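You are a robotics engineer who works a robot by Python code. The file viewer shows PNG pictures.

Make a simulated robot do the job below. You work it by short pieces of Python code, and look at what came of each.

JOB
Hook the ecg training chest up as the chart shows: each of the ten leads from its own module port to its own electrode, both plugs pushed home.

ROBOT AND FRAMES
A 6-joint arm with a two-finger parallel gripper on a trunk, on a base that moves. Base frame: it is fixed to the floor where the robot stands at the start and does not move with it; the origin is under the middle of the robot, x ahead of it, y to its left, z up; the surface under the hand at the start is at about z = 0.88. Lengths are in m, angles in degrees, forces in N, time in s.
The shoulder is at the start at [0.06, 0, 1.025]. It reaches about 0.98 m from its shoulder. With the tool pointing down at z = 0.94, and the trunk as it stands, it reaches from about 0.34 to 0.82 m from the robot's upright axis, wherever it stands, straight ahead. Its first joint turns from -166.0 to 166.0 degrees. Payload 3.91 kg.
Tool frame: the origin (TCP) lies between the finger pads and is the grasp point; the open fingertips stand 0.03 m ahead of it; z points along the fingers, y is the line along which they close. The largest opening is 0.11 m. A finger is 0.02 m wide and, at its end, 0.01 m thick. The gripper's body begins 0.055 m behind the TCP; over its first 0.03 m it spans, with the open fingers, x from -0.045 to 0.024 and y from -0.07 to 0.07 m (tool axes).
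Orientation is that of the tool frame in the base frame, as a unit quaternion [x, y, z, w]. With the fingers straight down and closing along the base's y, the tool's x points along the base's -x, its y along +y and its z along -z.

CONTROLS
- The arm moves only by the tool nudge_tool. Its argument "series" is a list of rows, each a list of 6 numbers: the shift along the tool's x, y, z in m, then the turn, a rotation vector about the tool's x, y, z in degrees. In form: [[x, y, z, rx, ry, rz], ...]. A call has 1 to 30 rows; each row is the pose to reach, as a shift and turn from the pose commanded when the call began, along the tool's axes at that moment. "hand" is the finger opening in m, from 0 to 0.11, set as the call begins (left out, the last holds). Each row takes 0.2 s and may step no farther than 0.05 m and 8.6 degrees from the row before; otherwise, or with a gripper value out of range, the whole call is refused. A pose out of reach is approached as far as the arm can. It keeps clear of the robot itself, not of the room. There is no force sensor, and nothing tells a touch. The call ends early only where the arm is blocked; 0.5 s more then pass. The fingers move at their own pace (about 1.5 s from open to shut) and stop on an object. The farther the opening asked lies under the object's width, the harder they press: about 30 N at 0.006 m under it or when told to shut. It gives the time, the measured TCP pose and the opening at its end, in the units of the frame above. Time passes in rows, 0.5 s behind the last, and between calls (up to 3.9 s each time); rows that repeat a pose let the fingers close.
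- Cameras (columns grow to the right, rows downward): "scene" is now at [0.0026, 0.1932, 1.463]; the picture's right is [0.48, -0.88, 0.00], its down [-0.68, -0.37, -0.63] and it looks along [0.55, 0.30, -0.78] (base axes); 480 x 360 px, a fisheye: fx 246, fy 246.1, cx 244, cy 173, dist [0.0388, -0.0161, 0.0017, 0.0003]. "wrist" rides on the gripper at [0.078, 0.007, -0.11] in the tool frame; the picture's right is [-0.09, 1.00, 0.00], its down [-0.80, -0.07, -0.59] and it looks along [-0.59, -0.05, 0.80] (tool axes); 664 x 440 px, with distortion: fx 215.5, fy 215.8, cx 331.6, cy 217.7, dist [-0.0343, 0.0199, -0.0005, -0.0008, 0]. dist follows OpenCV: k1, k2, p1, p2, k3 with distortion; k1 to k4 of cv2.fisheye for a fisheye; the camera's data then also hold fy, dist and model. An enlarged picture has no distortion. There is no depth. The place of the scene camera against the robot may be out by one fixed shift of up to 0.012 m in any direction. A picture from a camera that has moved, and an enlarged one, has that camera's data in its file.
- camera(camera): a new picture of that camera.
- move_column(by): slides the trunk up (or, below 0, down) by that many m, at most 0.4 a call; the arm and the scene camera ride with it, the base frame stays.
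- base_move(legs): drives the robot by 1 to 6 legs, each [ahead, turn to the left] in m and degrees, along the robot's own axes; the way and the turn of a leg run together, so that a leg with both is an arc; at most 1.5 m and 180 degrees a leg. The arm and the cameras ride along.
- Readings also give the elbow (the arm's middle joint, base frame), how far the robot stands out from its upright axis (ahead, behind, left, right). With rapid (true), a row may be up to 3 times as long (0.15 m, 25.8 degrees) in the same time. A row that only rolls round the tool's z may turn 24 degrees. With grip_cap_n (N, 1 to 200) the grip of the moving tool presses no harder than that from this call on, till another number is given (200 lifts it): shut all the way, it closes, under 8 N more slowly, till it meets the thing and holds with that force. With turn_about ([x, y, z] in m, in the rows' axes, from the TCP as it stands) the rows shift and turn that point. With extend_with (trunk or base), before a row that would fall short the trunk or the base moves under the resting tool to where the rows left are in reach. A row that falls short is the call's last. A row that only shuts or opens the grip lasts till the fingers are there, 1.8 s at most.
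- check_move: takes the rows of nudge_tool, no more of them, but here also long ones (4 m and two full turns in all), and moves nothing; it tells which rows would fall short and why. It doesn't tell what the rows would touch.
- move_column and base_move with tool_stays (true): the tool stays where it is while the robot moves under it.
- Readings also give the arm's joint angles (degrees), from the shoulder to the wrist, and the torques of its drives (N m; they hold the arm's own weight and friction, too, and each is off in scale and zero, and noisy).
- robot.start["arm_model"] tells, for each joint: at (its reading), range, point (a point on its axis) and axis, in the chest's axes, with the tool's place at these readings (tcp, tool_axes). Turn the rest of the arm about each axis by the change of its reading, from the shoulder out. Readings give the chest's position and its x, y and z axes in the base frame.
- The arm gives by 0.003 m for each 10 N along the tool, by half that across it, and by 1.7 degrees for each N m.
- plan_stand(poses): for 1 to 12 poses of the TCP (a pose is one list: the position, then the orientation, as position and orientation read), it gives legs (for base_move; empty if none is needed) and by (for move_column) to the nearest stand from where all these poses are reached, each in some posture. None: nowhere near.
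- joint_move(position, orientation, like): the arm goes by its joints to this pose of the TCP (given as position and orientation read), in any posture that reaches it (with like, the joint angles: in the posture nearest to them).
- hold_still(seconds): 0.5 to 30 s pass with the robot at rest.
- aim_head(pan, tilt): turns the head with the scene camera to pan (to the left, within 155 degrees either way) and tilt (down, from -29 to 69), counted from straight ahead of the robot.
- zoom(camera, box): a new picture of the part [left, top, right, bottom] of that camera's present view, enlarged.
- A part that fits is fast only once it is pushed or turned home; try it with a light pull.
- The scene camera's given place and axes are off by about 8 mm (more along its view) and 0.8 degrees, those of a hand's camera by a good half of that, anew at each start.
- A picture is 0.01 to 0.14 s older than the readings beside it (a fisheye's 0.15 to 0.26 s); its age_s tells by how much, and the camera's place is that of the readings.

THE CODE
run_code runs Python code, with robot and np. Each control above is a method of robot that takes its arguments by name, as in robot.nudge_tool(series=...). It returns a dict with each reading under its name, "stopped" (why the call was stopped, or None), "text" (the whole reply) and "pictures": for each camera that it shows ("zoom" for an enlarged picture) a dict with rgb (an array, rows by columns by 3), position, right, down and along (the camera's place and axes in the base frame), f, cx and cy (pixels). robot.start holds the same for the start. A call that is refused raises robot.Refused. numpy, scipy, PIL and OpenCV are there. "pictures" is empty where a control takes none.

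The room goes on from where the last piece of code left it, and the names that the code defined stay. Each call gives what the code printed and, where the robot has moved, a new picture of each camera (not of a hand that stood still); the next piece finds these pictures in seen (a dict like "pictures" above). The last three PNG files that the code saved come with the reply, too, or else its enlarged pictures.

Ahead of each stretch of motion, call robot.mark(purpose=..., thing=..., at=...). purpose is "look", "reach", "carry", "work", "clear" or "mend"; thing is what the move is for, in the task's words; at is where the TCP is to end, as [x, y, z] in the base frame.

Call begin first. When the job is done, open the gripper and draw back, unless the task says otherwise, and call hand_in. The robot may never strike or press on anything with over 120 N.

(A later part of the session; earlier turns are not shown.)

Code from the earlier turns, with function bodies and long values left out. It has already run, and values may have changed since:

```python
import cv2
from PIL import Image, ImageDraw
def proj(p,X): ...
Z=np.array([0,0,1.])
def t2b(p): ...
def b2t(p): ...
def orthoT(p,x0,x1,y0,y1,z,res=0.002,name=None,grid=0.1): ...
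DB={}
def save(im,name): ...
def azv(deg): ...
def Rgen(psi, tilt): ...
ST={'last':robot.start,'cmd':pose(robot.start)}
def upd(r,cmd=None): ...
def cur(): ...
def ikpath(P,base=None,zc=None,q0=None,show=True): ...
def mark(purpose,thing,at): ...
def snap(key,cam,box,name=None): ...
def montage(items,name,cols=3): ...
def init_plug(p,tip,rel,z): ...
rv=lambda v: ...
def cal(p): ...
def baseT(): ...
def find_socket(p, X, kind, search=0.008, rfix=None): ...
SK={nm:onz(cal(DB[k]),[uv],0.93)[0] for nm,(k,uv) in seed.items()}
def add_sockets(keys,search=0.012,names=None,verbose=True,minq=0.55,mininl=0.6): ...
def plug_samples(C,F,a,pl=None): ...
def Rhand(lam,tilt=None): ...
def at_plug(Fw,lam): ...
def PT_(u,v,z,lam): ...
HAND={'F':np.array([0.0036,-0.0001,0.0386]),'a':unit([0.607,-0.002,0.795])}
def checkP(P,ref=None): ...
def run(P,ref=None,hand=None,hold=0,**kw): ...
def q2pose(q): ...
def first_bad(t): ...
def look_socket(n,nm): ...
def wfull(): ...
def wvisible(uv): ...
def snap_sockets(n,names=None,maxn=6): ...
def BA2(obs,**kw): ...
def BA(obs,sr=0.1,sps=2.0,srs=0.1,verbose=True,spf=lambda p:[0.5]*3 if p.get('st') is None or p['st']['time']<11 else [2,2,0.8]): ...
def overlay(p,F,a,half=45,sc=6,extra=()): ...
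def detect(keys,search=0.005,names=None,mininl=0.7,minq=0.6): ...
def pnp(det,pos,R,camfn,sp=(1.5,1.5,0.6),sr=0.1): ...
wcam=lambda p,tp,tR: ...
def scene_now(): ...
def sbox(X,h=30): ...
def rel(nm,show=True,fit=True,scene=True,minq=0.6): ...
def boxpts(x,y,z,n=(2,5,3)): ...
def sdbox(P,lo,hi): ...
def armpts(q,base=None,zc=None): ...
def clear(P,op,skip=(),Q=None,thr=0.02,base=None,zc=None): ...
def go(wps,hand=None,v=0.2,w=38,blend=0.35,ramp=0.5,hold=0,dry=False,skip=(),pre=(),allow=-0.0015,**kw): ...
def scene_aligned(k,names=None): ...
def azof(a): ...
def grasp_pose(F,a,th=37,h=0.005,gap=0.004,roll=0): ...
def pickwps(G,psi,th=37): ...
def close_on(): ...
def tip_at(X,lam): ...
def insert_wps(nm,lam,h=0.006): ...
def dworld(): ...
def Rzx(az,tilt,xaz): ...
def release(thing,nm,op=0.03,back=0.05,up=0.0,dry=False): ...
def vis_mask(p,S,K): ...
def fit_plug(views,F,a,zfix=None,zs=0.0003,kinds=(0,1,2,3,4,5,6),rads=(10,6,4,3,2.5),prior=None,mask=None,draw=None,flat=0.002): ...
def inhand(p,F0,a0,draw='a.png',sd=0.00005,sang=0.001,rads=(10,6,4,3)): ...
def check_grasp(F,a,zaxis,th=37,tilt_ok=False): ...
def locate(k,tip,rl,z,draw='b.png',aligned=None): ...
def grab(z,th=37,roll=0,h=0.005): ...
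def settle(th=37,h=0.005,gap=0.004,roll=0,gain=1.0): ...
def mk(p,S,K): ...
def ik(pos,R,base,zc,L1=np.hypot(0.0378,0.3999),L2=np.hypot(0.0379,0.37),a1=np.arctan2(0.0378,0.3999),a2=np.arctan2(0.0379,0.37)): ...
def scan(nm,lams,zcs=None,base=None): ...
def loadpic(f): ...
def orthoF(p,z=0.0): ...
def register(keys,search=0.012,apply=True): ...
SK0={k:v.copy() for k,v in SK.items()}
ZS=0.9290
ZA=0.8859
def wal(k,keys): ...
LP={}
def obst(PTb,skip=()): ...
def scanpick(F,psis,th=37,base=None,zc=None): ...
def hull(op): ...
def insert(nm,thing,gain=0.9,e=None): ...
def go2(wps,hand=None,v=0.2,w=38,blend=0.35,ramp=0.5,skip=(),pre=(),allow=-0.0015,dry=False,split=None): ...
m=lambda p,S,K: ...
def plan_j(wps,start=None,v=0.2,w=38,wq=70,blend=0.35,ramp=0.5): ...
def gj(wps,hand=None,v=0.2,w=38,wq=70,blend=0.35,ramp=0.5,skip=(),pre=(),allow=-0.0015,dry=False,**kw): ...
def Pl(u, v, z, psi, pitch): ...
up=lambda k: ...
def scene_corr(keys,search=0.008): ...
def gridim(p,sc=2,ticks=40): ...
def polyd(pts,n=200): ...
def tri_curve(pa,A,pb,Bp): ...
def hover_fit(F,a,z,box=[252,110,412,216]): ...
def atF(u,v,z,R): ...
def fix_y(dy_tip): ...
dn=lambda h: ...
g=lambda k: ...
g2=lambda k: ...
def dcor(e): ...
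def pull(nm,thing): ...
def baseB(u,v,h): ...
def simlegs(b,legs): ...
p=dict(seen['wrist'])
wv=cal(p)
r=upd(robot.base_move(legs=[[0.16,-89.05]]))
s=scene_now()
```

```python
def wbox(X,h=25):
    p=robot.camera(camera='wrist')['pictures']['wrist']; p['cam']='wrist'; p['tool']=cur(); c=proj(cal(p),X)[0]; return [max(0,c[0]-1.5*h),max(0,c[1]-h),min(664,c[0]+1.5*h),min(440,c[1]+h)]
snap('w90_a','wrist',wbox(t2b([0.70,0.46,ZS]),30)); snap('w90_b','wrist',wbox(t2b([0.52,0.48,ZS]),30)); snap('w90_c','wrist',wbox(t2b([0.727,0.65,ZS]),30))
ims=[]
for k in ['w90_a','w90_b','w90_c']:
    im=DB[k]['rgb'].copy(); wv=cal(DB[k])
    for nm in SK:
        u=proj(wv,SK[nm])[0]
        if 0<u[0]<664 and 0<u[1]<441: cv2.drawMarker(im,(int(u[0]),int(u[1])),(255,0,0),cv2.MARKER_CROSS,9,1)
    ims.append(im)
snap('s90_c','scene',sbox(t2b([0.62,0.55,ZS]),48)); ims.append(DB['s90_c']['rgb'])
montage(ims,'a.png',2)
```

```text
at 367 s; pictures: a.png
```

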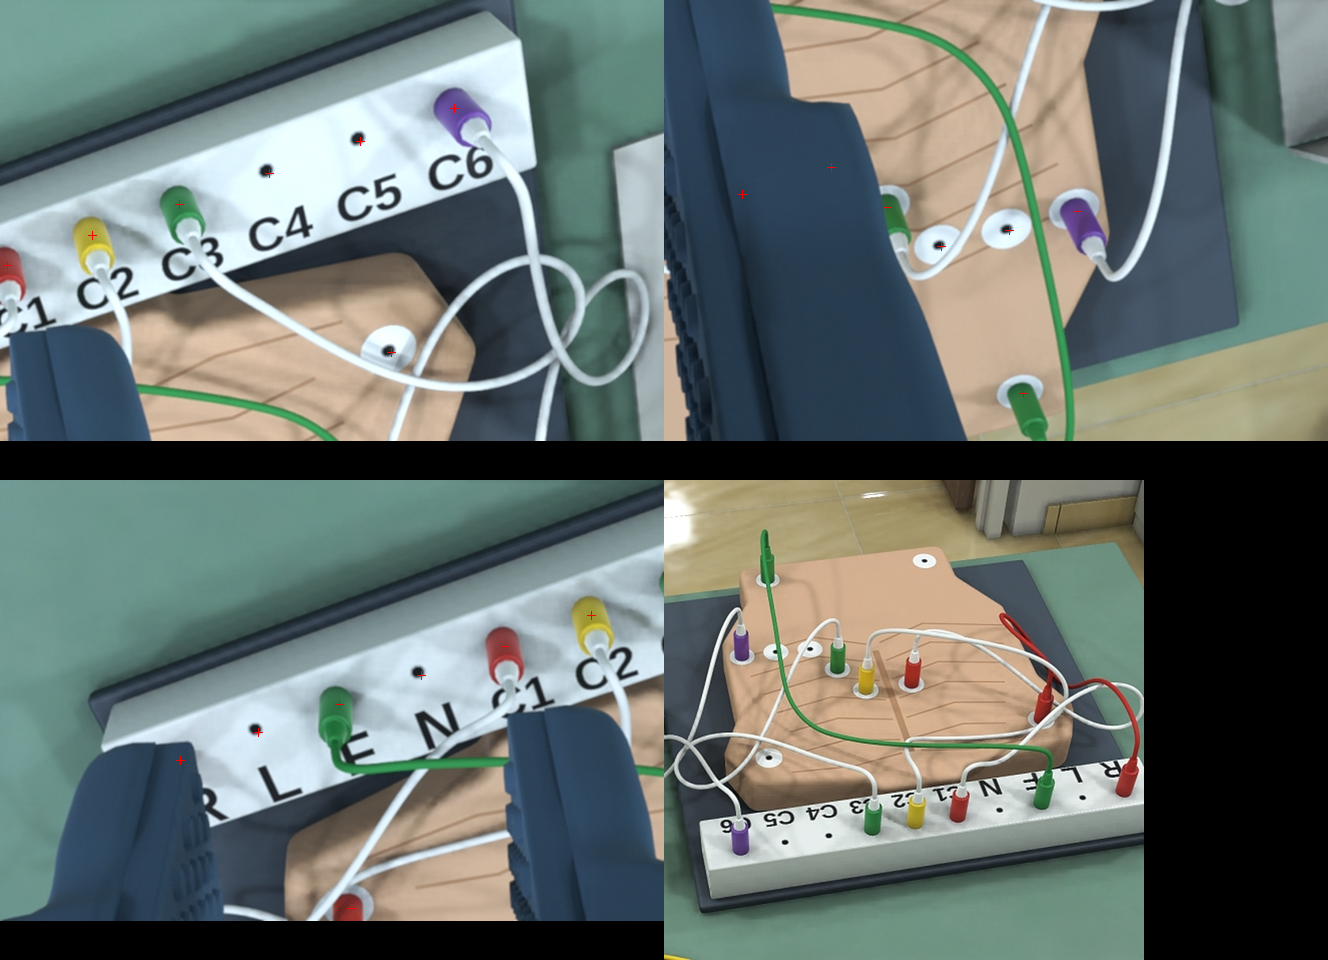

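```python
new=register(['w90_a','w90_b','w90_c'],search=0.006)
snap('s90_m','scene',sbox(t2b([0.69,0.46,ZS]),18)); snap('s90_n','scene',sbox(t2b([0.727,0.65,ZS]),18)); snap('s90_o','scene',sbox(t2b([0.514,0.49,ZS]),18))
SC=scene_corr(['s90_m','s90_n','s90_o'],search=0.014)
snap('s90_x','scene',sbox(t2b([0.84,0.36,ZA]),42))
save(np.hstack([gridim(DB['s90_m']),gridim(DB['s90_x'])]),'a.png'); save(gridim(DB['w90_a']),'b.png')
```

```text
['pC4', 'pC5', 'eL', 'eC4', 'eC5', 'pL', 'pN'] corr [-1.82 -0.81  0.22] [0.01 0.01 0.06] sd [1.15 1.24 1.29 0.13 0.13 0.09] res 0.3
shift {'pR': [2.0, 0.9, -0.3], 'pC6': [1.7, 0.9, -0.2], 'eN': [1.9, 1.2, -0.3], 'eF': [1.8, 1.2, -0.2]}
['pC4', 'pC5', 'eL', 'pL', 'eL', 'eN'] [ 0.02  6.86 -1.13  0.05 -0.01 -0.03] res 0.2
at 367 s; pictures: a.png, b.png
```

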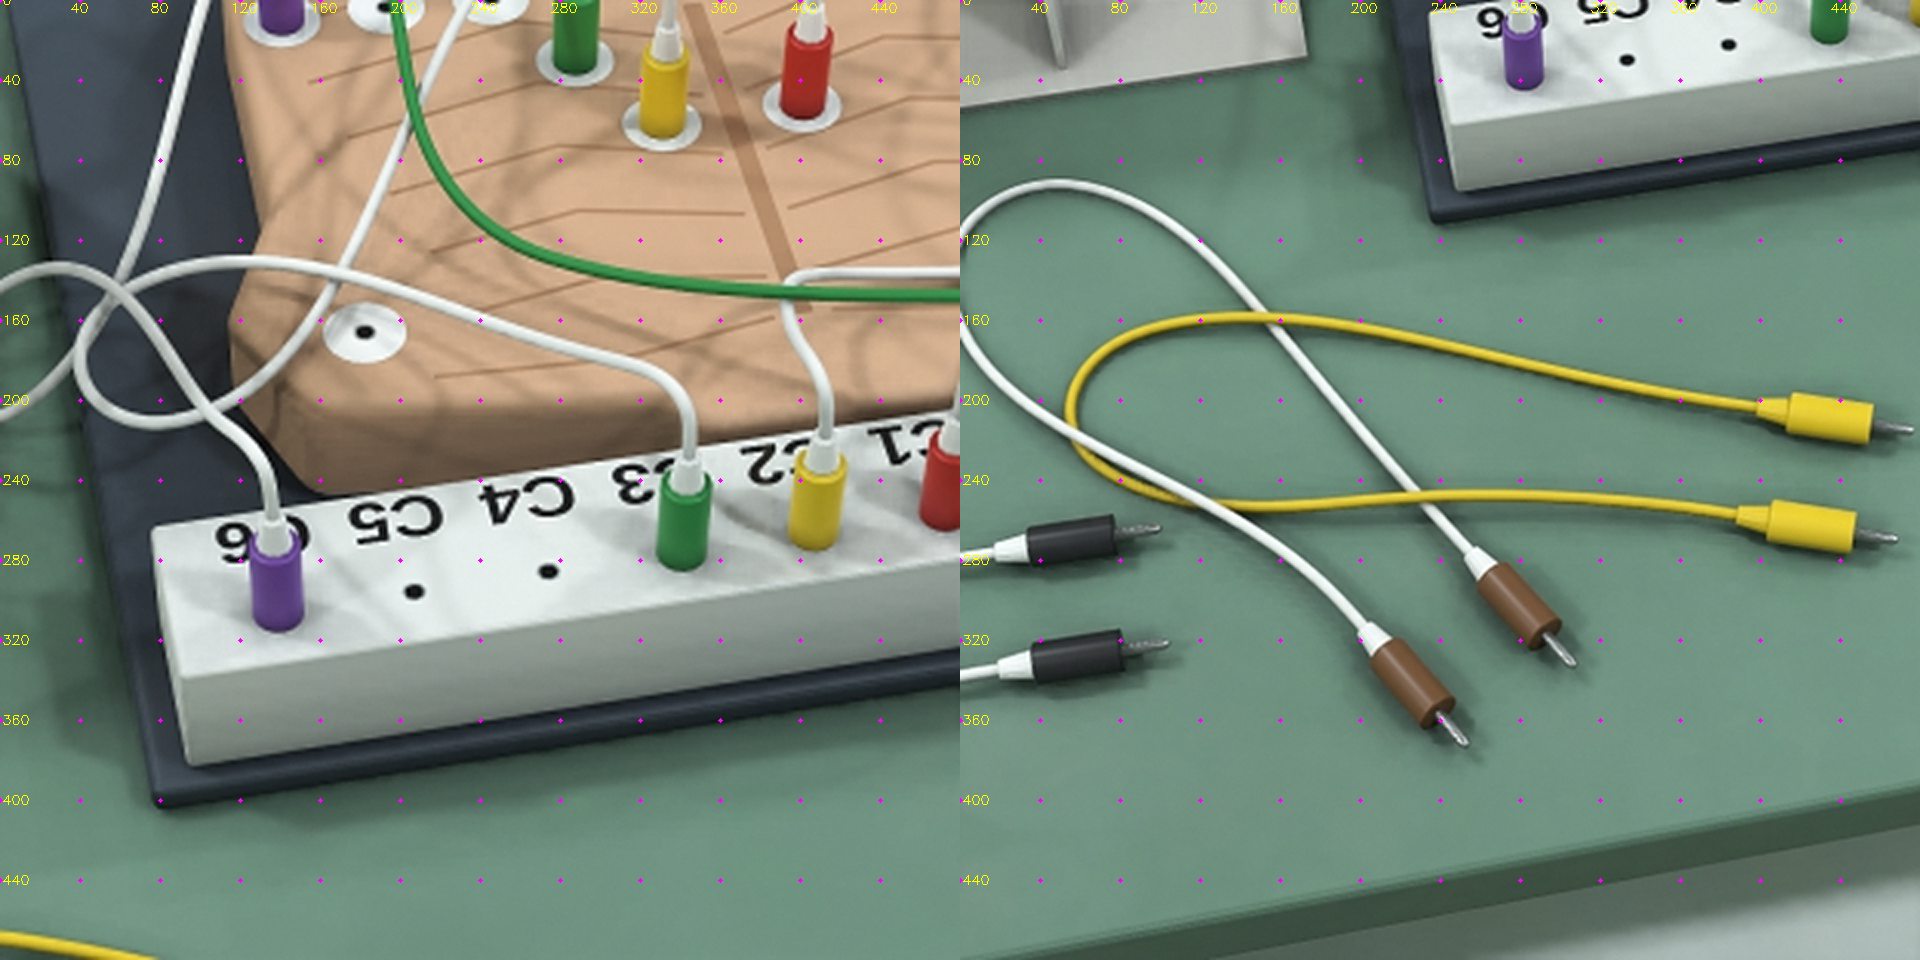

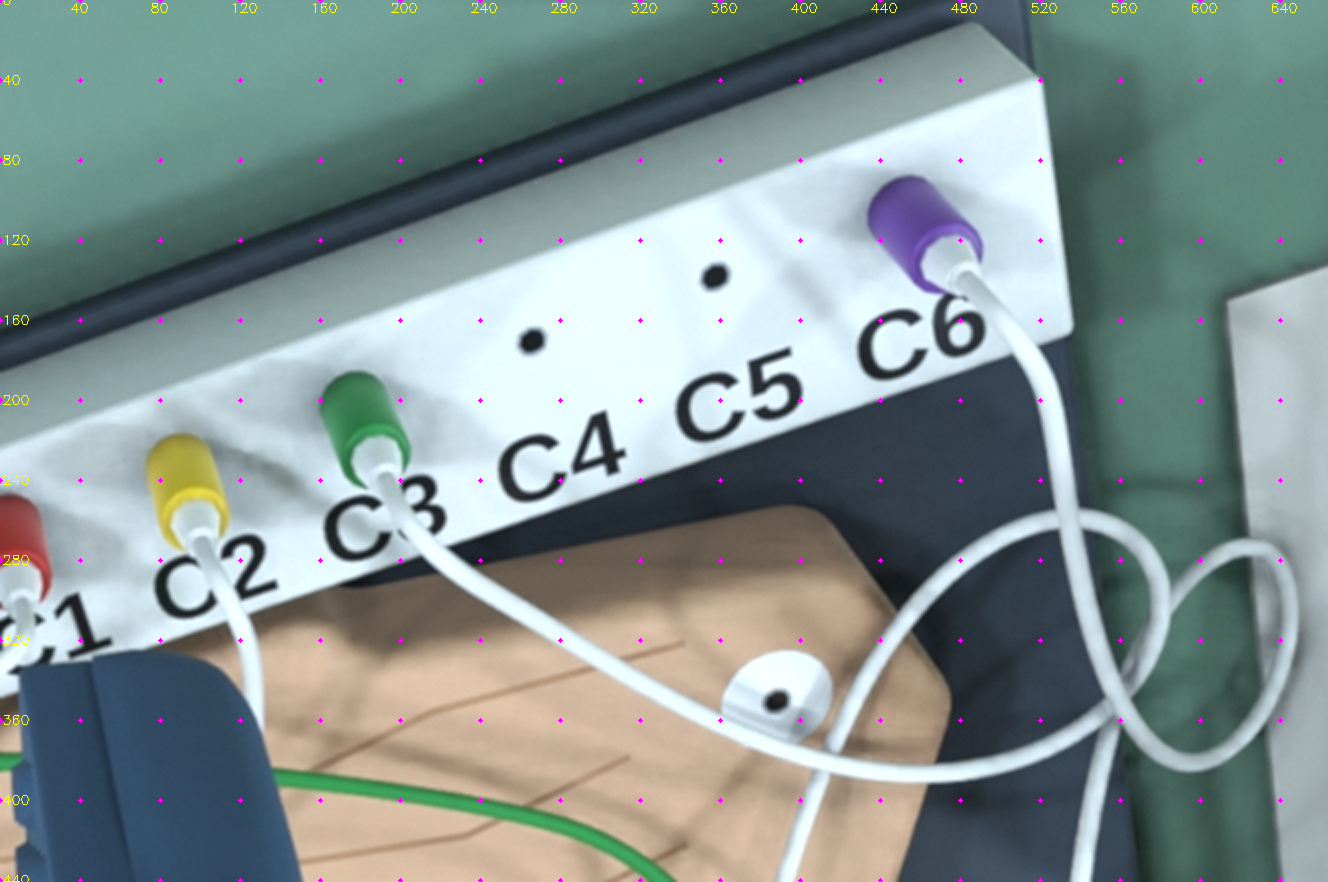

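```python
for k in SK: SK[k]=new[k]
SC=scene_corr(['s90_m','s90_n','s90_o'],search=0.014); WA=wal('w90_a',['w90_a','w90_b','w90_c'])
sm=SC('s90_m'); wa=WA('w90_a'); print('eL',b2t(SK['eL']))
print('C3 port strand'); print(tri_curve(wa,[(220,278),(260,305),(300,330),(340,353),(380,370),(420,382),(460,387),(520,378)],sm,[(343,215),(335,193),(320,183),(280,171),(240,158),(200,143),(160,134),(120,131),(85,134),(60,147)]).round(3))
print('C3 el strand'); print(tri_curve(wa,[(395,438),(408,400),(420,365),(440,330),(460,303),(490,273),(520,260)],sm,[(228,10),(205,60),(185,103),(165,145),(145,175),(120,198),(90,211),(65,212)]).round(3))
sx=SC('s90_x'); ims=[]
for k,(tp_,rl_) in {'Ln':((477,215),(398,203)),'Lf':((469,269),(388,257)),'C4n':((308,332),(255,275)),'C4f':((254,372),(201,313)),'C5n':((100,264),(17,276)),'C5f':((104,321),(19,335))}.items():
    print(k,end=' '); LP[k]=locate('s90_x',tp_,rl_,ZA,aligned=sx,draw='b0.png'); ims.append(np.array(Image.open('b0.png').convert('RGB')))
montage(ims,'a.png',3)
snap('s90_N','scene',sbox(t2b([0.75,0.11,ZA]),20),'b.png')
```

```text
['pC4', 'pC5', 'eL', 'pL', 'pN', 'eL', 'eC4', 'eN'] [ 1.17  8.13 -1.32  0.05 -0.02 -0.05] res 0.2
eL [0.6385 0.448  0.9288]
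C3 port strand
[[ 0.718  0.508  0.052  0.   ]
 [ 0.699  0.496  0.044  0.   ]
 [ 0.678  0.483  0.033 -0.   ]
 [ 0.658  0.47   0.024  0.   ]
 [ 0.643  0.456  0.02   0.   ]
 [ 0.628  0.441  0.014  0.   ]
 [ 0.616  0.425  0.007  0.   ]
 [ 0.609  0.4    0.003  0.   ]]
C3 el strand
[[ 0.615  0.456  0.026 -0.   ]
 [ 0.51   0.415 -0.16  -0.   ]
 [ 0.636  0.44   0.015  0.   ]
 [ 0.621  0.42  -0.033  0.   ]
 [ 0.684  0.432  0.06   0.   ]
 [ 0.719  0.432  0.108  0.   ]
 [ 0.748  0.436  0.158 -0.   ]]
Ln plug at [0.854  0.5001 0.8859] az 70.0 {'med': 0.26, 'inl': 59, 'n': 62}
Lf plug at [0.8913 0.4857 0.8859] az 69.6 {'med': 0.25, 'inl': 60, 'n': 65}
C4n plug at [0.9089 0.3876 0.8859] az 29.4 {'med': 0.21, 'inl': 62, 'n': 65}
C4f plug at [0.9283 0.3528 0.8859] az 29.3 {'med': 0.03, 'inl': 61, 'n': 65}
C5n plug at [0.8506 0.2642 0.8859] az 89.0 {'med': 0.26, 'inl': 61, 'n': 65}
C5f plug at [0.8902 0.2637 0.8859] az 89.7 {'med': 0.26, 'inl': 61, 'n': 65}
at 367 s; pictures: b0.png, a.png, b.png
```

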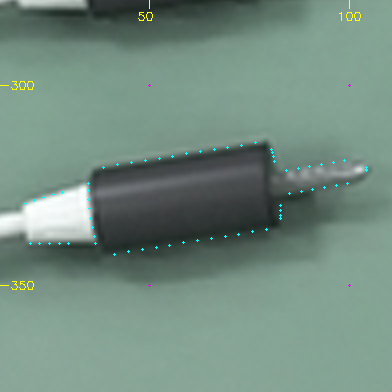

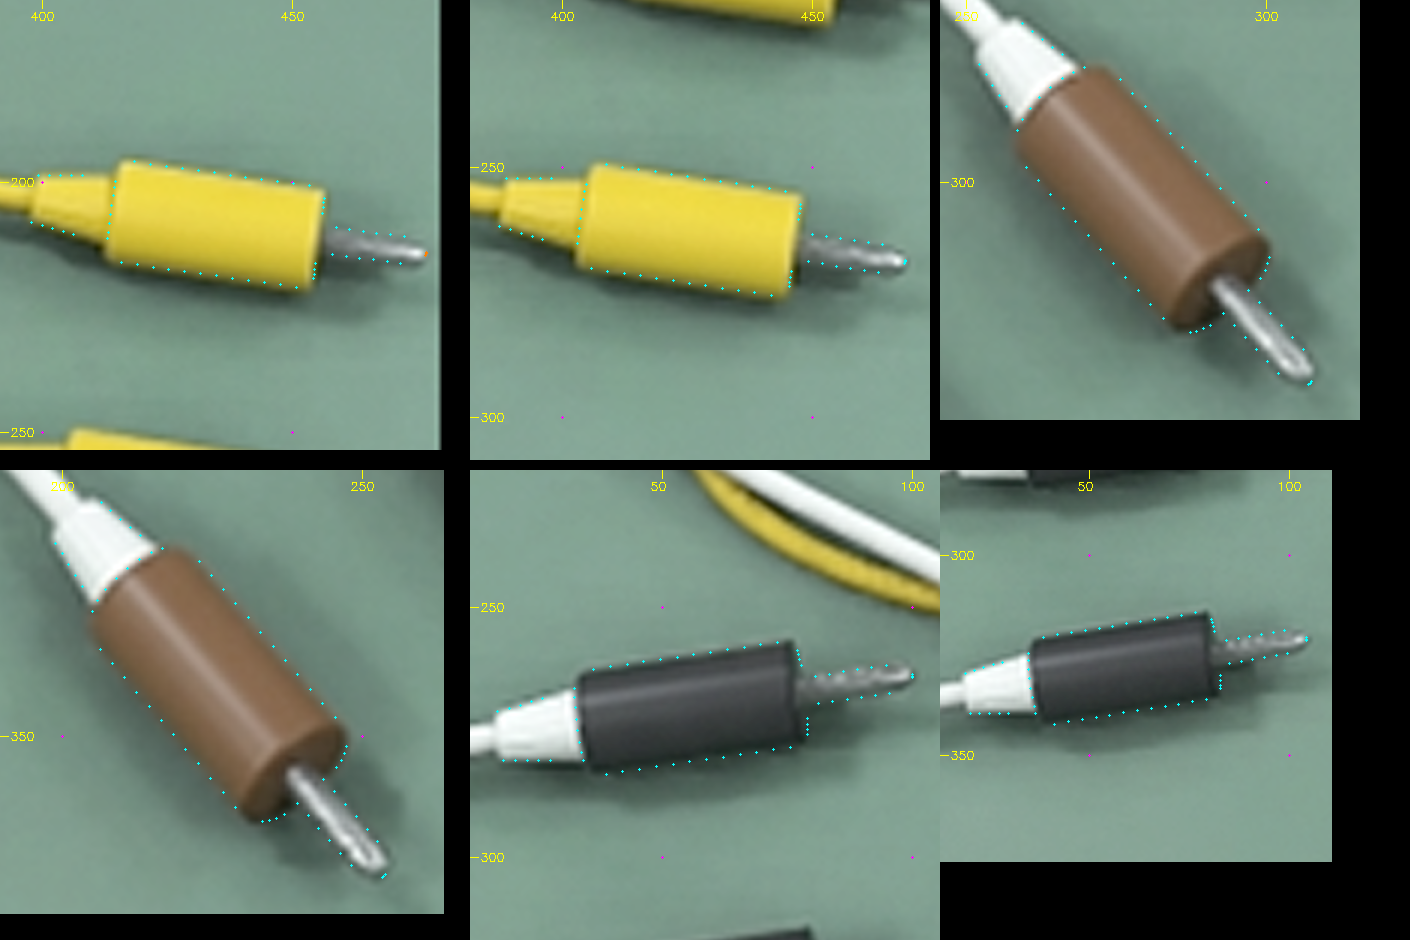

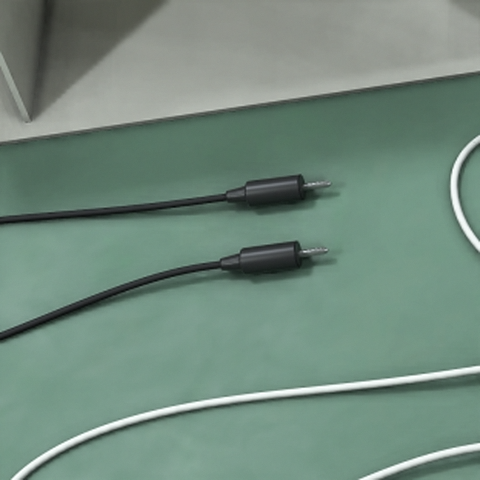

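```python
S88=scene_corr(['s88_m','s88_n'],search=0.010); s8=S88('s88_c')
print('C3 el strand'); print(tri_curve(wa,[(395,438),(408,400),(420,365),(440,330),(460,303),(490,273),(520,260),(560,265),(580,290)],s8,[(280,110),(250,106),(215,109),(185,111),(160,109),(145,104),(135,95),(135,84),(145,75),(165,72),(180,80)]).round(3))
print('C3 port strand'); print(tri_curve(wa,[(300,330),(340,353),(380,370),(420,382),(460,387),(520,378)],s8,[(85,137),(110,134),(140,127),(160,118),(175,108),(183,95),(183,85)]).round(3))
sn=SC('s90_N')
for k,(tp_,rl_) in {'Nn':((331,183),(225,197)),'Nf':((329,250),(219,265))}.items():
    print(k,end=' '); LP[k]=locate('s90_N',tp_,rl_,ZA,aligned=sn,draw=None)
B0=baseB(1.262,0.468,180)
for nm,l in [('eL',[0,-20,-35,-50]),('pL',[0]),('pC4',[0,-15]),('pC5',[0])]:
    print(nm); scan(nm,l,[0.88],B0)
for k in ['Ln','Lf','C4n','C4f','C5n','C5f','Nf','Nn']: print(k,end=' '); scanpick(LP[k][0],[azof(LP[k][1])],base=B0,zc=0.88)
scan('eC4',[105,112],[1.13],B0)
```

```text
['eL', 'eC4', 'eC5', 'eN'] [-2.85  5.24 -1.88  0.05  0.02 -0.02] res 0.3
C3 el strand
[[ 0.61   0.455  0.019  0.   ]
 [ 0.621  0.446  0.012  0.   ]
 [ 0.633  0.439  0.009 -0.   ]
 [ 0.642  0.428  0.004 -0.   ]
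 [ 0.649  0.418 -0.     0.   ]
 [ 0.658  0.406  0.     0.001]
 [ 0.643  0.386 -0.029  0.   ]
 [ 0.649  0.378 -0.006 -0.   ]
 [ 0.635  0.372 -0.006  0.   ]]
C3 port strand
[[ 0.678  0.483  0.033  0.   ]
 [ 0.658  0.47   0.024  0.   ]
 [ 0.641  0.455  0.017  0.   ]
 [ 0.627  0.44   0.012 -0.   ]
 [ 0.618  0.425  0.01  -0.   ]
 [ 0.61   0.401  0.005 -0.003]]
Nn plug at [0.7319 0.1443 0.8859] az 85.5 {'med': 0.4, 'inl': 52, 'n': 62}
Nf plug at [0.7717 0.1434 0.8859] az 85.8 {'med': 0.46, 'inl': 54, 'n': 63}
eL
zc 0.88 lam 0 D 0.487 [[-3.0, 6.0, 113.0, -4.0, 24.0, 6.0]]   near: finger-chest 4.1@0; body-pC3 23.6@0; body-pC6 24.0@0; finger-module 30.2@0
zc 0.88 lam -20 D 0.499 [[-9.0, 8.0, 111.0, -33.0, 32.0, 53.0]]   near: finger-chest 4.1@0; finger-module 26.3@0; body-pC6 28.6@0; body-pC3 29.0@0
zc 0.88 lam -35 D 0.520 [[-13.0, 11.0, 107.0, -40.0, 43.0, 73.0]]   near: finger-chest 4.1@0; finger-module 25.1@0; body-pC6 27.2@0
zc 0.88 lam -50 D 0.548 [[-15.0, 15.0, 101.0, -42.0, 55.0, 88.0]]   near: finger-chest 4.1@0; body-pC6 22.2@0; finger-module 24.6@0; arm-chart 31.6@0; body-chart 31.6@0
pL
zc 0.88 lam 0 D 0.466 [[33.0, 3.0, 117.0, 36.0, 33.0, -59.0]]   near: finger-module 4.2@0; finger-pF 7.2@0; finger-pR 7.8@0
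pC4
zc 0.88 lam 0 D 0.412 [[2.0, -6.0, 127.0, 3.0, 23.0, -4.0]]   near: finger-module 4.3@0; finger-pC3 7.8@0
zc 0.88 lam -15 D 0.417 [[-5.0, -6.0, 126.0, -26.0, 27.0, 40.0]]   near: finger-module 4.3@0; finger-pC3 8.8@0
pC5
zc 0.88 lam 0 D 0.413 [[-4.0, -6.0, 127.0, -6.0, 23.0, 9.0]]   near: finger-module 4.3@0; finger-pC6 7.2@0
Ln psi 69.98819380285974 D 0.467 [[-20.0, 16.0, 117.0, -38.0, 88.0, -34.0]]   near: finger-table 1.2@0; body-module 14.7@0; body-pC6 14.7@0; block-table 19.4@0
Lf psi 69.62756766018563 D 0.440 [[-24.0, 13.0, 122.0, -35.0, 88.0, -31.0]]   near: finger-table 1.2@0; block-table 19.4@0
C4n psi 29.398130738444163 D 0.519 [[-21.0, 22.0, 107.0, -7.0, 103.0, -7.0]]   near: finger-table 1.2@0; block-table 19.4@0
C4f psi 29.325532270034937 D 0.515 [[-25.0, 22.0, 108.0, -3.0, 103.0, -3.0]]   near: finger-table 1.2@0; block-table 19.4@0
C5n psi 89.04399520878155 D 0.555 [[-48.0, 27.0, 100.0, -32.0, 97.0, -32.0]]   near: finger-table 1.2@0; block-table 19.4@0
C5f psi 89.72990121895019 D 0.530 [[-52.0, 24.0, 105.0, -29.0, 97.0, -29.0]]   near: finger-table 1.2@0; block-table 19.4@0
Nf psi 85.80266669489858 D 0.701 [[-49.0, 48.0, 61.0, -31.0, 114.0, -38.0]]   near: finger-table 1.2@0; block-table 19.4@0
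Nn psi 85.53486493520198 D 0.726 [[-47.0, 53.0, 52.0, -34.0, 117.0, -42.0]]   near: finger-table 1.2@0; block-table 19.4@0; finger-stand 28.5@0
zc 1.13 lam 105 D 0.745 [[14.0, 70.0, 43.0, 32.0, 88.0, -126.0]]   near: finger-eC3 3.7@0; finger-chest 4.1@0; body-eC1 22.4@0
zc 1.13 lam 112 D 0.760 [[13.0, 74.0, 33.0, 29.0, 95.0, -128.0]]   near: finger-chest 4.1@0; finger-eC3 5.2@0; body-eC1 29.5@0
at 367 s; pictures: none, as the robot has not moved
```

```python
G=grasp_pose(*LP['Ln'],37)
mark('reach','L lead (yellow), first plug',G[0])
r=upd(robot.base_move(legs=[[0.045,-0.85]])); print(r['stopped'],baseT(),r['time'])
r=upd(robot.move_column(by=-0.295)); print(r['stopped'],r['chest position'],b2t(r['position']),r['time'])
snap('w91_a','wrist',wbox(t2b([0.727,0.46,ZS]),30)); snap('w91_c','wrist',wbox(t2b([0.727,0.65,ZS]),30)); snap('w91_L','wrist',wbox(LP['Ln'][0],40))
montage([DB[k]['rgb'] for k in ['w91_a','w91_c','w91_L']],'a.png',2)
```

```text
None [  1.2601   0.4685 179.6551] 368.9
None [1.007, 0.8924, 0.88] [0.8614 0.5781 1.0951] 372.8
at 373 s; pictures: scene, wrist, a.png
```

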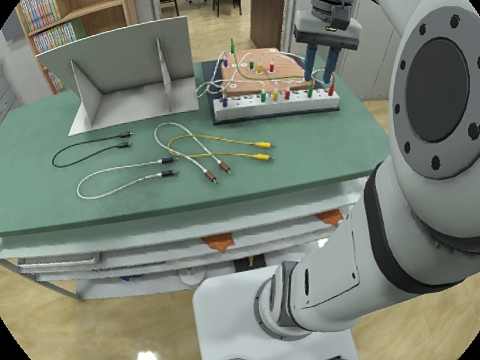

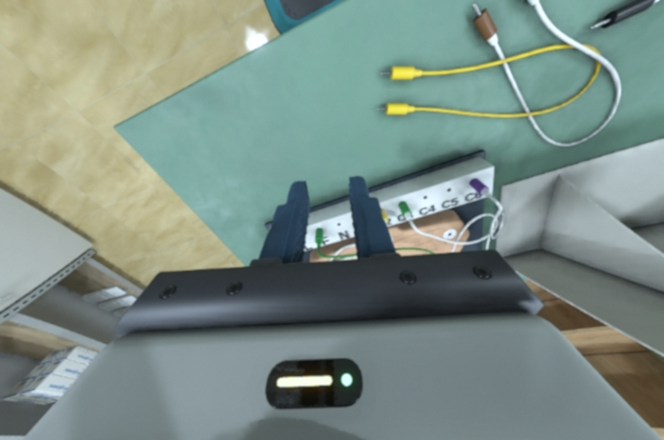

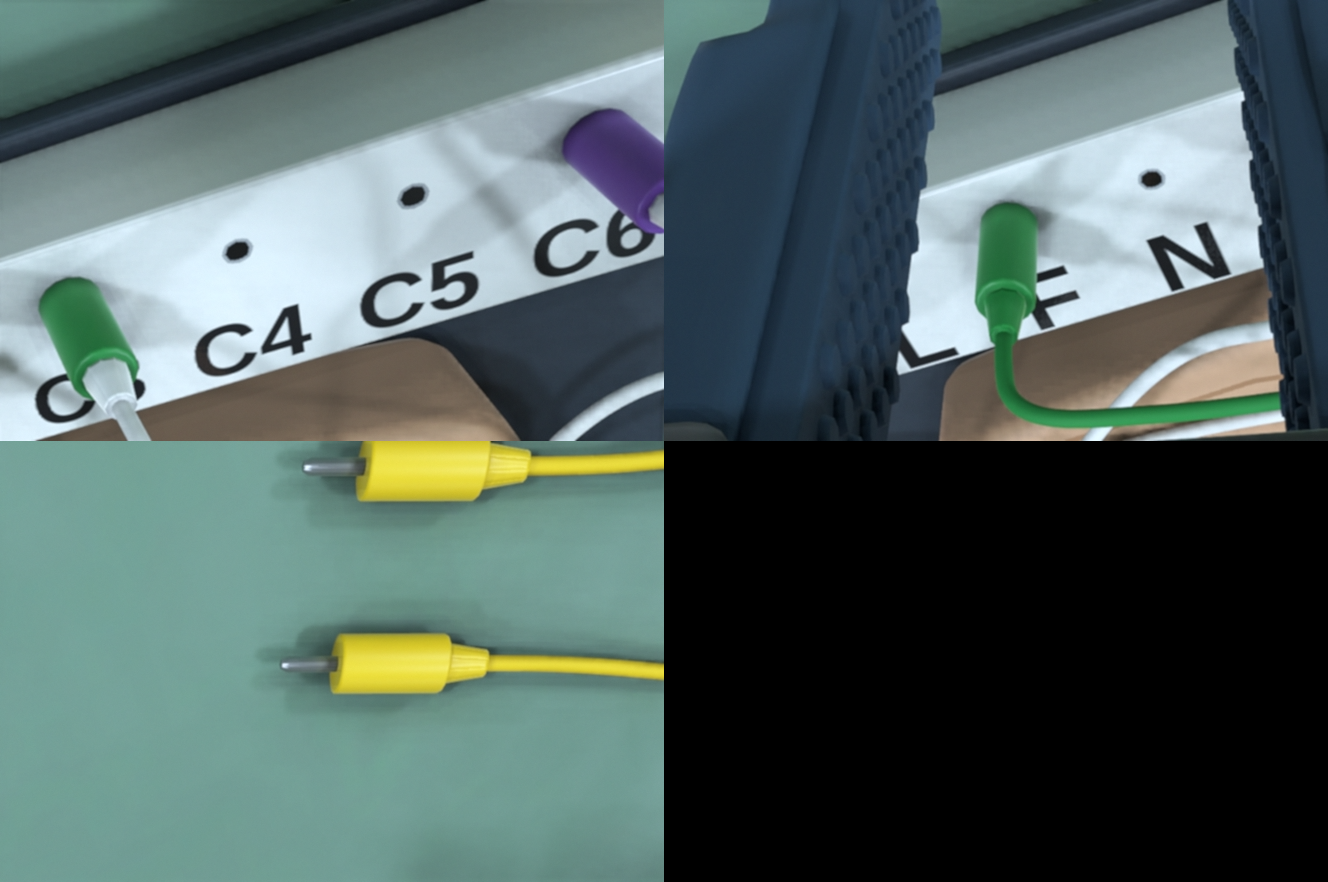

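```python
new=register(['w91_a','w91_c'],search=0.006)
wv=cal(DB['w91_L']); F,a=init_plug(wv,(280,224),(487,221),ZA); F,a,info=fit_plug([wv],F,a,zfix=ZA+0.0005,zs=0.0001,draw=None); print(b2t(F),azof(a),info,(b2t(F-LP['Ln'][0])*1000).round(1))
Fq=0.5*(F+LP['Ln'][0]); Fq[2]=ZA; G=grasp_pose(Fq,a,37)
w=[(G[0]+Z*0.11+azv(70)*0.02,Rgen(71,40)),(G[0]+Z*0.045,G[1]),(G[0]-Z*0.0002,G[1])]
gj(w,hand=0.028)
check_grasp(F,a,ZA,37)
```

```text
['pC4', 'pC5', 'pN'] corr [ 1.57  0.68 -0.01] [-0.   -0.01 -0.02] sd [0.54 0.55 0.46 0.12 0.14 0.1 ] res 0.2
shift {'pR': [-1.6, -0.7, 0.0], 'pC6': [-1.5, -0.7, 0.0], 'eN': [-1.6, -0.8, 0.1], 'eF': [-1.5, -0.8, 0.0]}
[0.8533 0.4989 0.8864] 69.35272010979787 {'med': 0.18, 'inl': 57, 'n': 64} [-0.7 -1.2  0.5]
rows 18 ok True Dmax 0.550 end [-21.  16. 117. -37.  88. -34.] min [-21.  -8. 101. -37.  87. -48.] max [ 17.  16. 117.  -0.  93.  -3.] step 6.4
   near: finger-table 1.0@17; body-pC6 13.2@16; body-module 13.5@17; block-table 19.2@17
t 376.6 stop None tcpT [0.8418 0.4697 0.9058] err(mm,T) [-0.3  0.7  0.2] rot err [ 0.44 -0.13 -0.21] open 0.028 zc 0.8805 q [-20.6, 16.3, 0.0, 116.7, -37.2, 88.8, -33.3] tau [1.61, -15.43, 0.05, -6.13, -0.62, 0.36, -0.06]
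#88 plug [0.8538 0.4983 0.8862] az 69.3 {'med': 0.27, 'inl': 39, 'n': 51} z by size 0.8865
   offset from nominal grasp mm: along -1.7 down -0.0 side 1.1; yaw -0.1 corner above surface 1.3
at 377 s; pictures: scene, wrist, a.png
```

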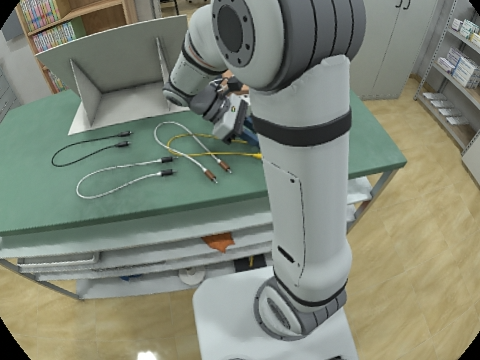

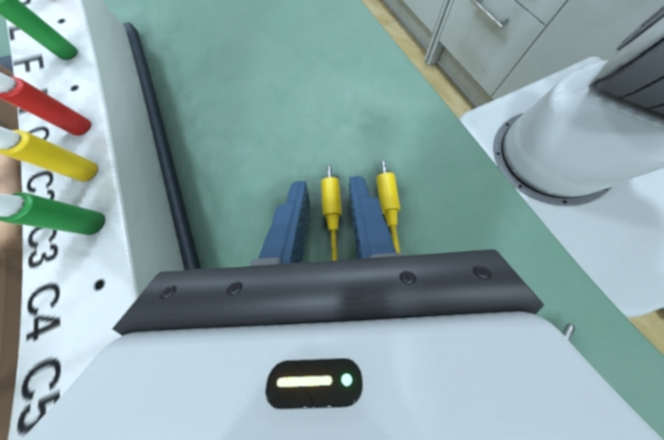

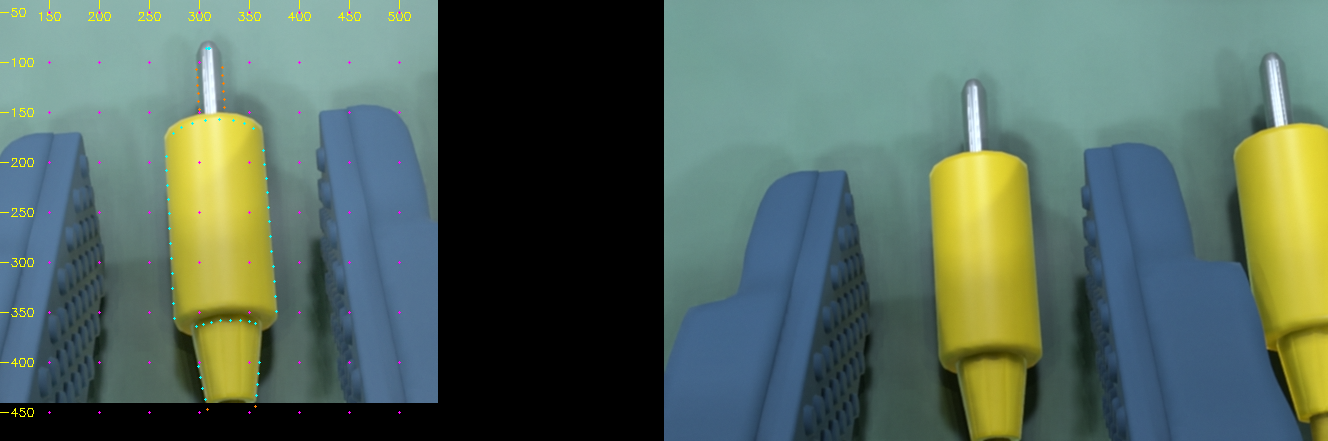

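```python
for k in SK: SK[k]=new[k]
g=ST['g']; check_grasp(g['F']+g['a']*0.001,g['a'],ZA,37)
grab(ZA,37)
tp,tR=cur(); F0=b2t(tp+tR@HAND['F']); R0=ST['cmd'][1]; lam=-45; e=SK['eL']; off=azv(135)*0.019
w=[atF(F0[0]+0.003,F0[1],F0[2]+0.07,R0),atF(0.815,0.495,1.03,Rzx(85,48,40)),atF(0.72,0.48,1.05,Rzx(115,41,-10)),tip_at(e+off+Z*0.075,lam),tip_at(e+off+Z*0.04,lam),tip_at(e+off+Z*0.005,lam)]
gj(w,dry=True)
```

```text
#89 plug [0.8538 0.4983 0.8862] az 69.3 {'med': 0.29, 'inl': 39, 'n': 51} z by size 0.8865
   offset from nominal grasp mm: along -1.8 down -0.0 side 1.1; yaw -0.1 corner above surface 1.3
t 377.1 stop None tcpT [0.842  0.4696 0.9058] err(mm,T) [-0.6  2.5 -0. ] rot err [ 0.53 -0.09 -0.17] open 0.0274 zc 0.8805 q [-20.7, 16.3, 0.0, 116.8, -37.2, 88.8, -33.2] tau [-0.94, -14.57, 0.05, -5.29, 0.61, 0.0, 0.06]
#90 plug [0.8539 0.4982 0.8863] az 69.2 {'med': 0.37, 'inl': 39, 'n': 51} z by size 0.8866
   offset from nominal grasp mm: along -1.8 down -0.0 side 1.0; yaw -0.1 corner above surface 1.2
t 377.9 stop None tcpT [0.8436 0.4666 0.9054] err(mm,T) [ 1.  -0.5 -0.4] rot err [ 0.25 -0.1  -0.14] open 0.0117 zc 0.8804 q [-20.8, 16.2, 0.0, 116.9, -36.9, 88.8, -33.3] tau [0.61, -14.53, 0.06, -6.14, -0.27, -0.16, -0.05]
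in hand [ 0.0039 -0.0001  0.0378] [ 0.5951 -0.0006  0.8037] {'med': 0.65, 'inl': 18, 'n': 25} along -0.1 down -0.2 finger low corner above face 4.0
rows 25 ok True Dmax 0.590 end [-13.  14. 100. -40.  52.  79.] min [-21.   4.  92. -41.  52. -38.] max [-13.  15. 117. -36.  97.  79.] step 6.9
   near: finger-table 9.0@0; body-chart 9.4@21; body-pC6 15.9@0; body-module 19.0@0
at 378 s; pictures: scene, wrist, a.png, c.png
```

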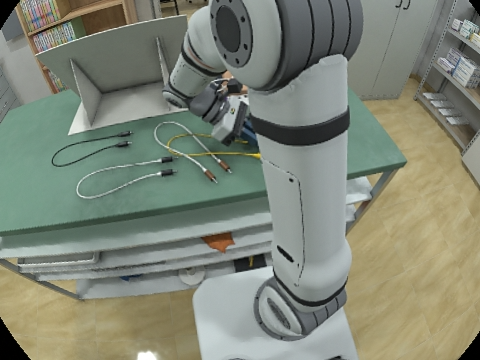

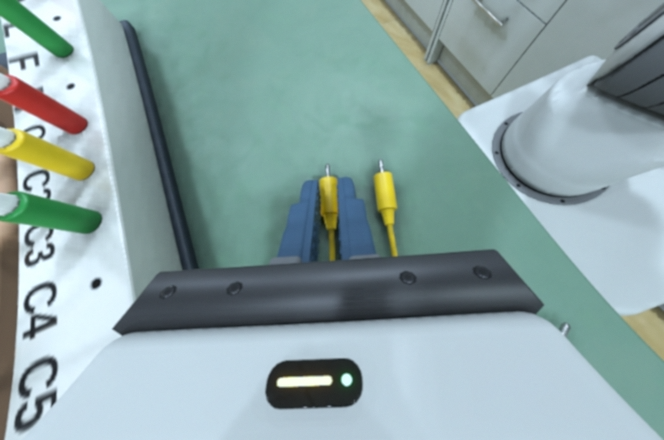

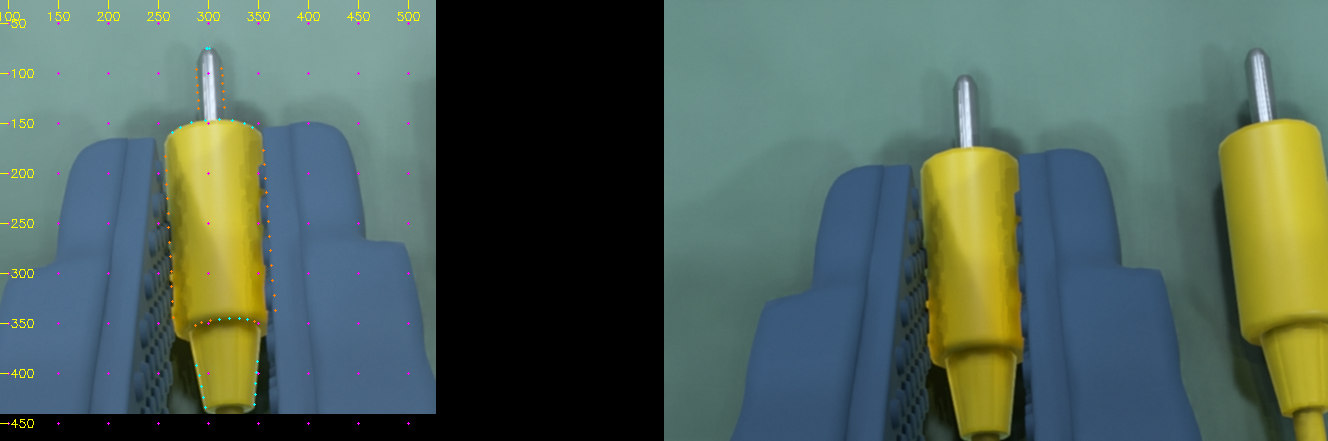

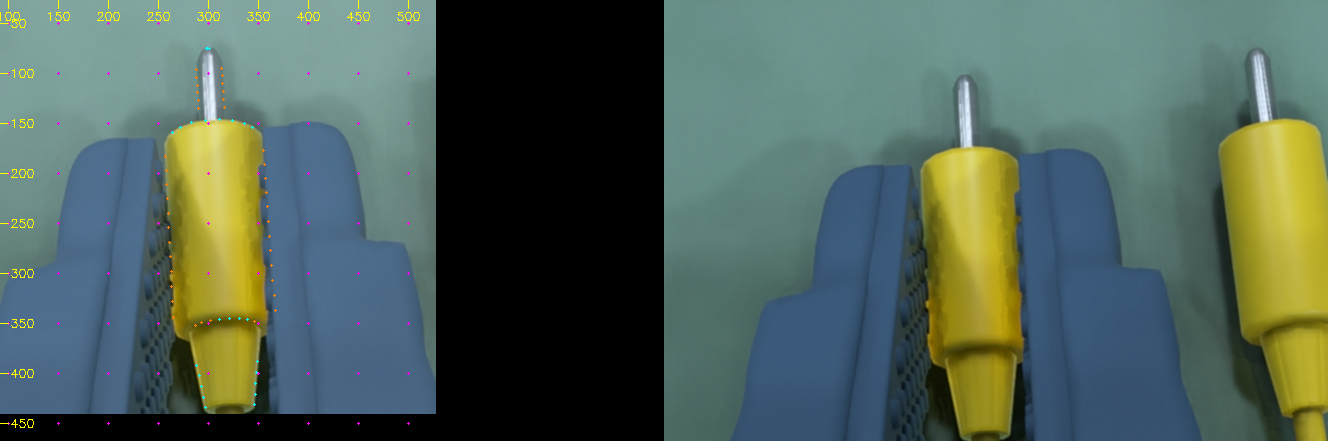

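```python
lam=-42; off=azv(138)*0.019
w=[atF(F0[0]+0.003,F0[1],F0[2]+0.07,R0),atF(0.815,0.495,1.03,Rzx(88,48,42)),atF(0.73,0.485,1.04,Rzx(130,40,2)),tip_at(e+off+azv(20)*0.012+Z*0.065,-20),tip_at(e+off+Z*0.035,-33),tip_at(e+off+Z*0.005,lam)]
gj(w,dry=True)
P=plan_j(w); W_=clear(P,0.012,(),ikpath(P,show=False)[1],thr=0.04)
if min(m for (k,o),(m,i) in W_.items() if o=='chart')>0.018:
    mark('carry','L plug to electrode L',tip_at(e+Z*0.003,lam)[0]); gj(w); rel('eL')
```

```text
rows 24 ok True Dmax 0.551 end [-13.  13. 101. -39.  50.  76.] min [-21.  -1. 100. -42.  43. -38.] max [ -8.  15. 117. -26.  96.  76.] step 12.8
   near: finger-table 9.3@0; body-pC6 15.9@0; body-module 19.2@0
   near: finger-table 9.3@0; body-pC6 15.9@0; body-module 19.2@0; finger-chest 22.4@23; body-chart 26.8@21; block-table 27.5@0; arm-chart 31.0@23; wrist-chart 36.0@23; wrist-pC6 36.1@0
rows 24 ok True Dmax 0.551 end [-13.  13. 101. -39.  50.  76.] min [-21.  -1. 100. -42.  43. -38.] max [ -8.  15. 117. -26.  96.  76.] step 12.8
   near: finger-table 9.3@0; body-pC6 15.9@0; body-module 19.2@0
t 383.2 stop None tcpT [0.6366 0.4487 0.9798] err(mm,T) [-0.6  1.7 -0.3] rot err [-0.   -0.19  0.1 ] open 0.0117 zc 0.8804 q [-12.6, 13.5, 0.0, 100.4, -39.1, 50.0, 75.7] tau [0.76, -17.95, 0.12, -8.3, -0.37, -0.22, -0.05]
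#92 pnp ['eL'] corr [ 0.18 -0.88 -0.16] sd [0.69 0.36 0.54] res max 0.1 | inhand d [-0.06  0.02 -0.08] [ 0.    -0.002 -0.   ] {'med': 0.47, 'inl': 25, 'n': 33}
   TIP-HOLE mm [-14.39  13.52   4.62] axis tilt [0.29 0.09]
at 383 s; pictures: scene, wrist, a.png
```

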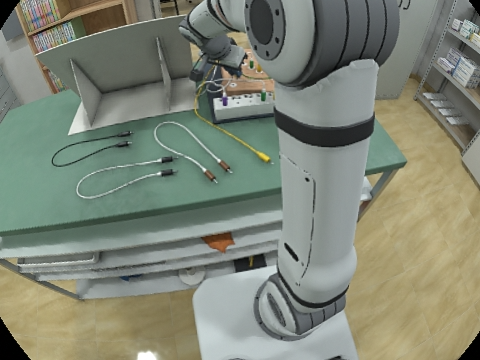

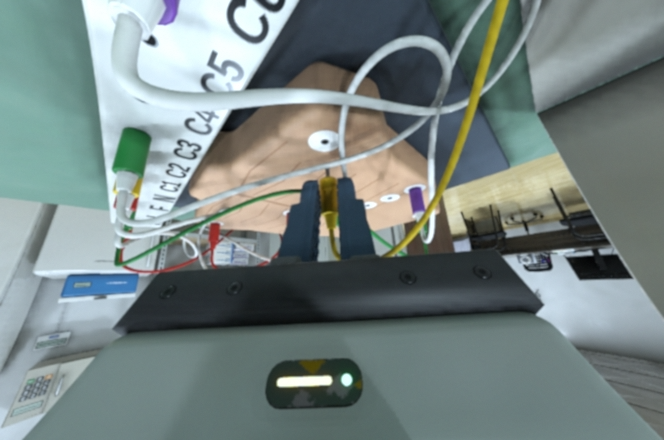

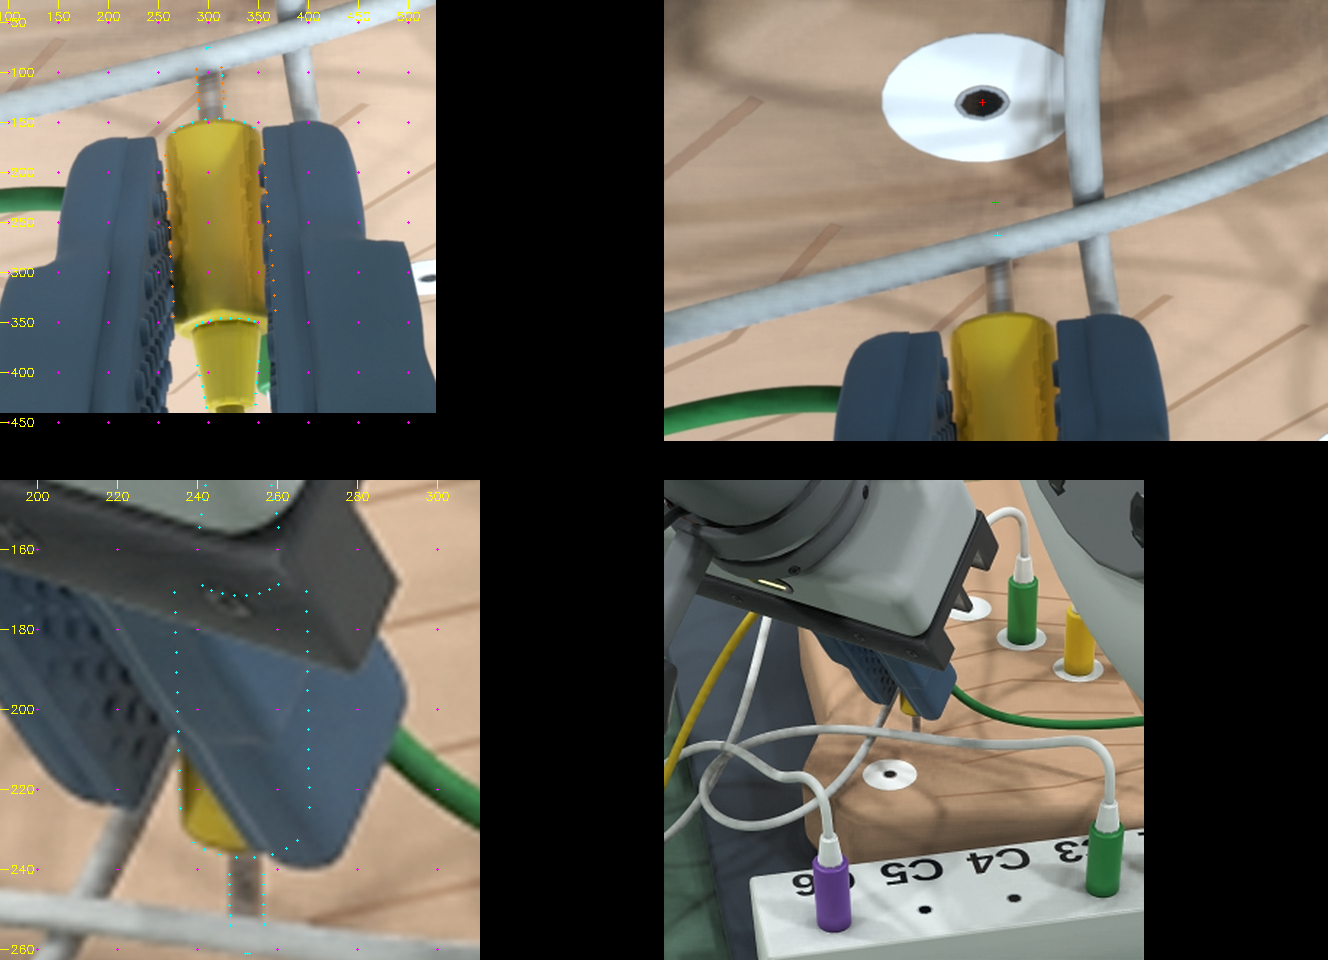

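```python
snap('s92_z','scene',sbox(SK['eL']+Z*0.01,16)); SC=scene_corr(['s92_z','s92_h'],search=0.012)
wv=wcam(DB['w92_h'],ST['rel']['tp'],ST['rel']['tR'])
save(np.hstack([gridim(DB['s92_z'])[:882],gridim(DB['w92_h'])]),'a.png')
```

```text
['pC4', 'pC5', 'eL', 'pC4', 'pC5', 'eL'] [ 0.25  6.95 -1.31  0.02 -0.01 -0.03] res 0.2
at 383 s; pictures: none, as the robot has not moved
```

```python
save(gridim(DB['s92_z']),'a.png'); save(gridim(DB['w92_h']),'b.png')
```

```text
at 383 s; pictures: a.png, b.png
```

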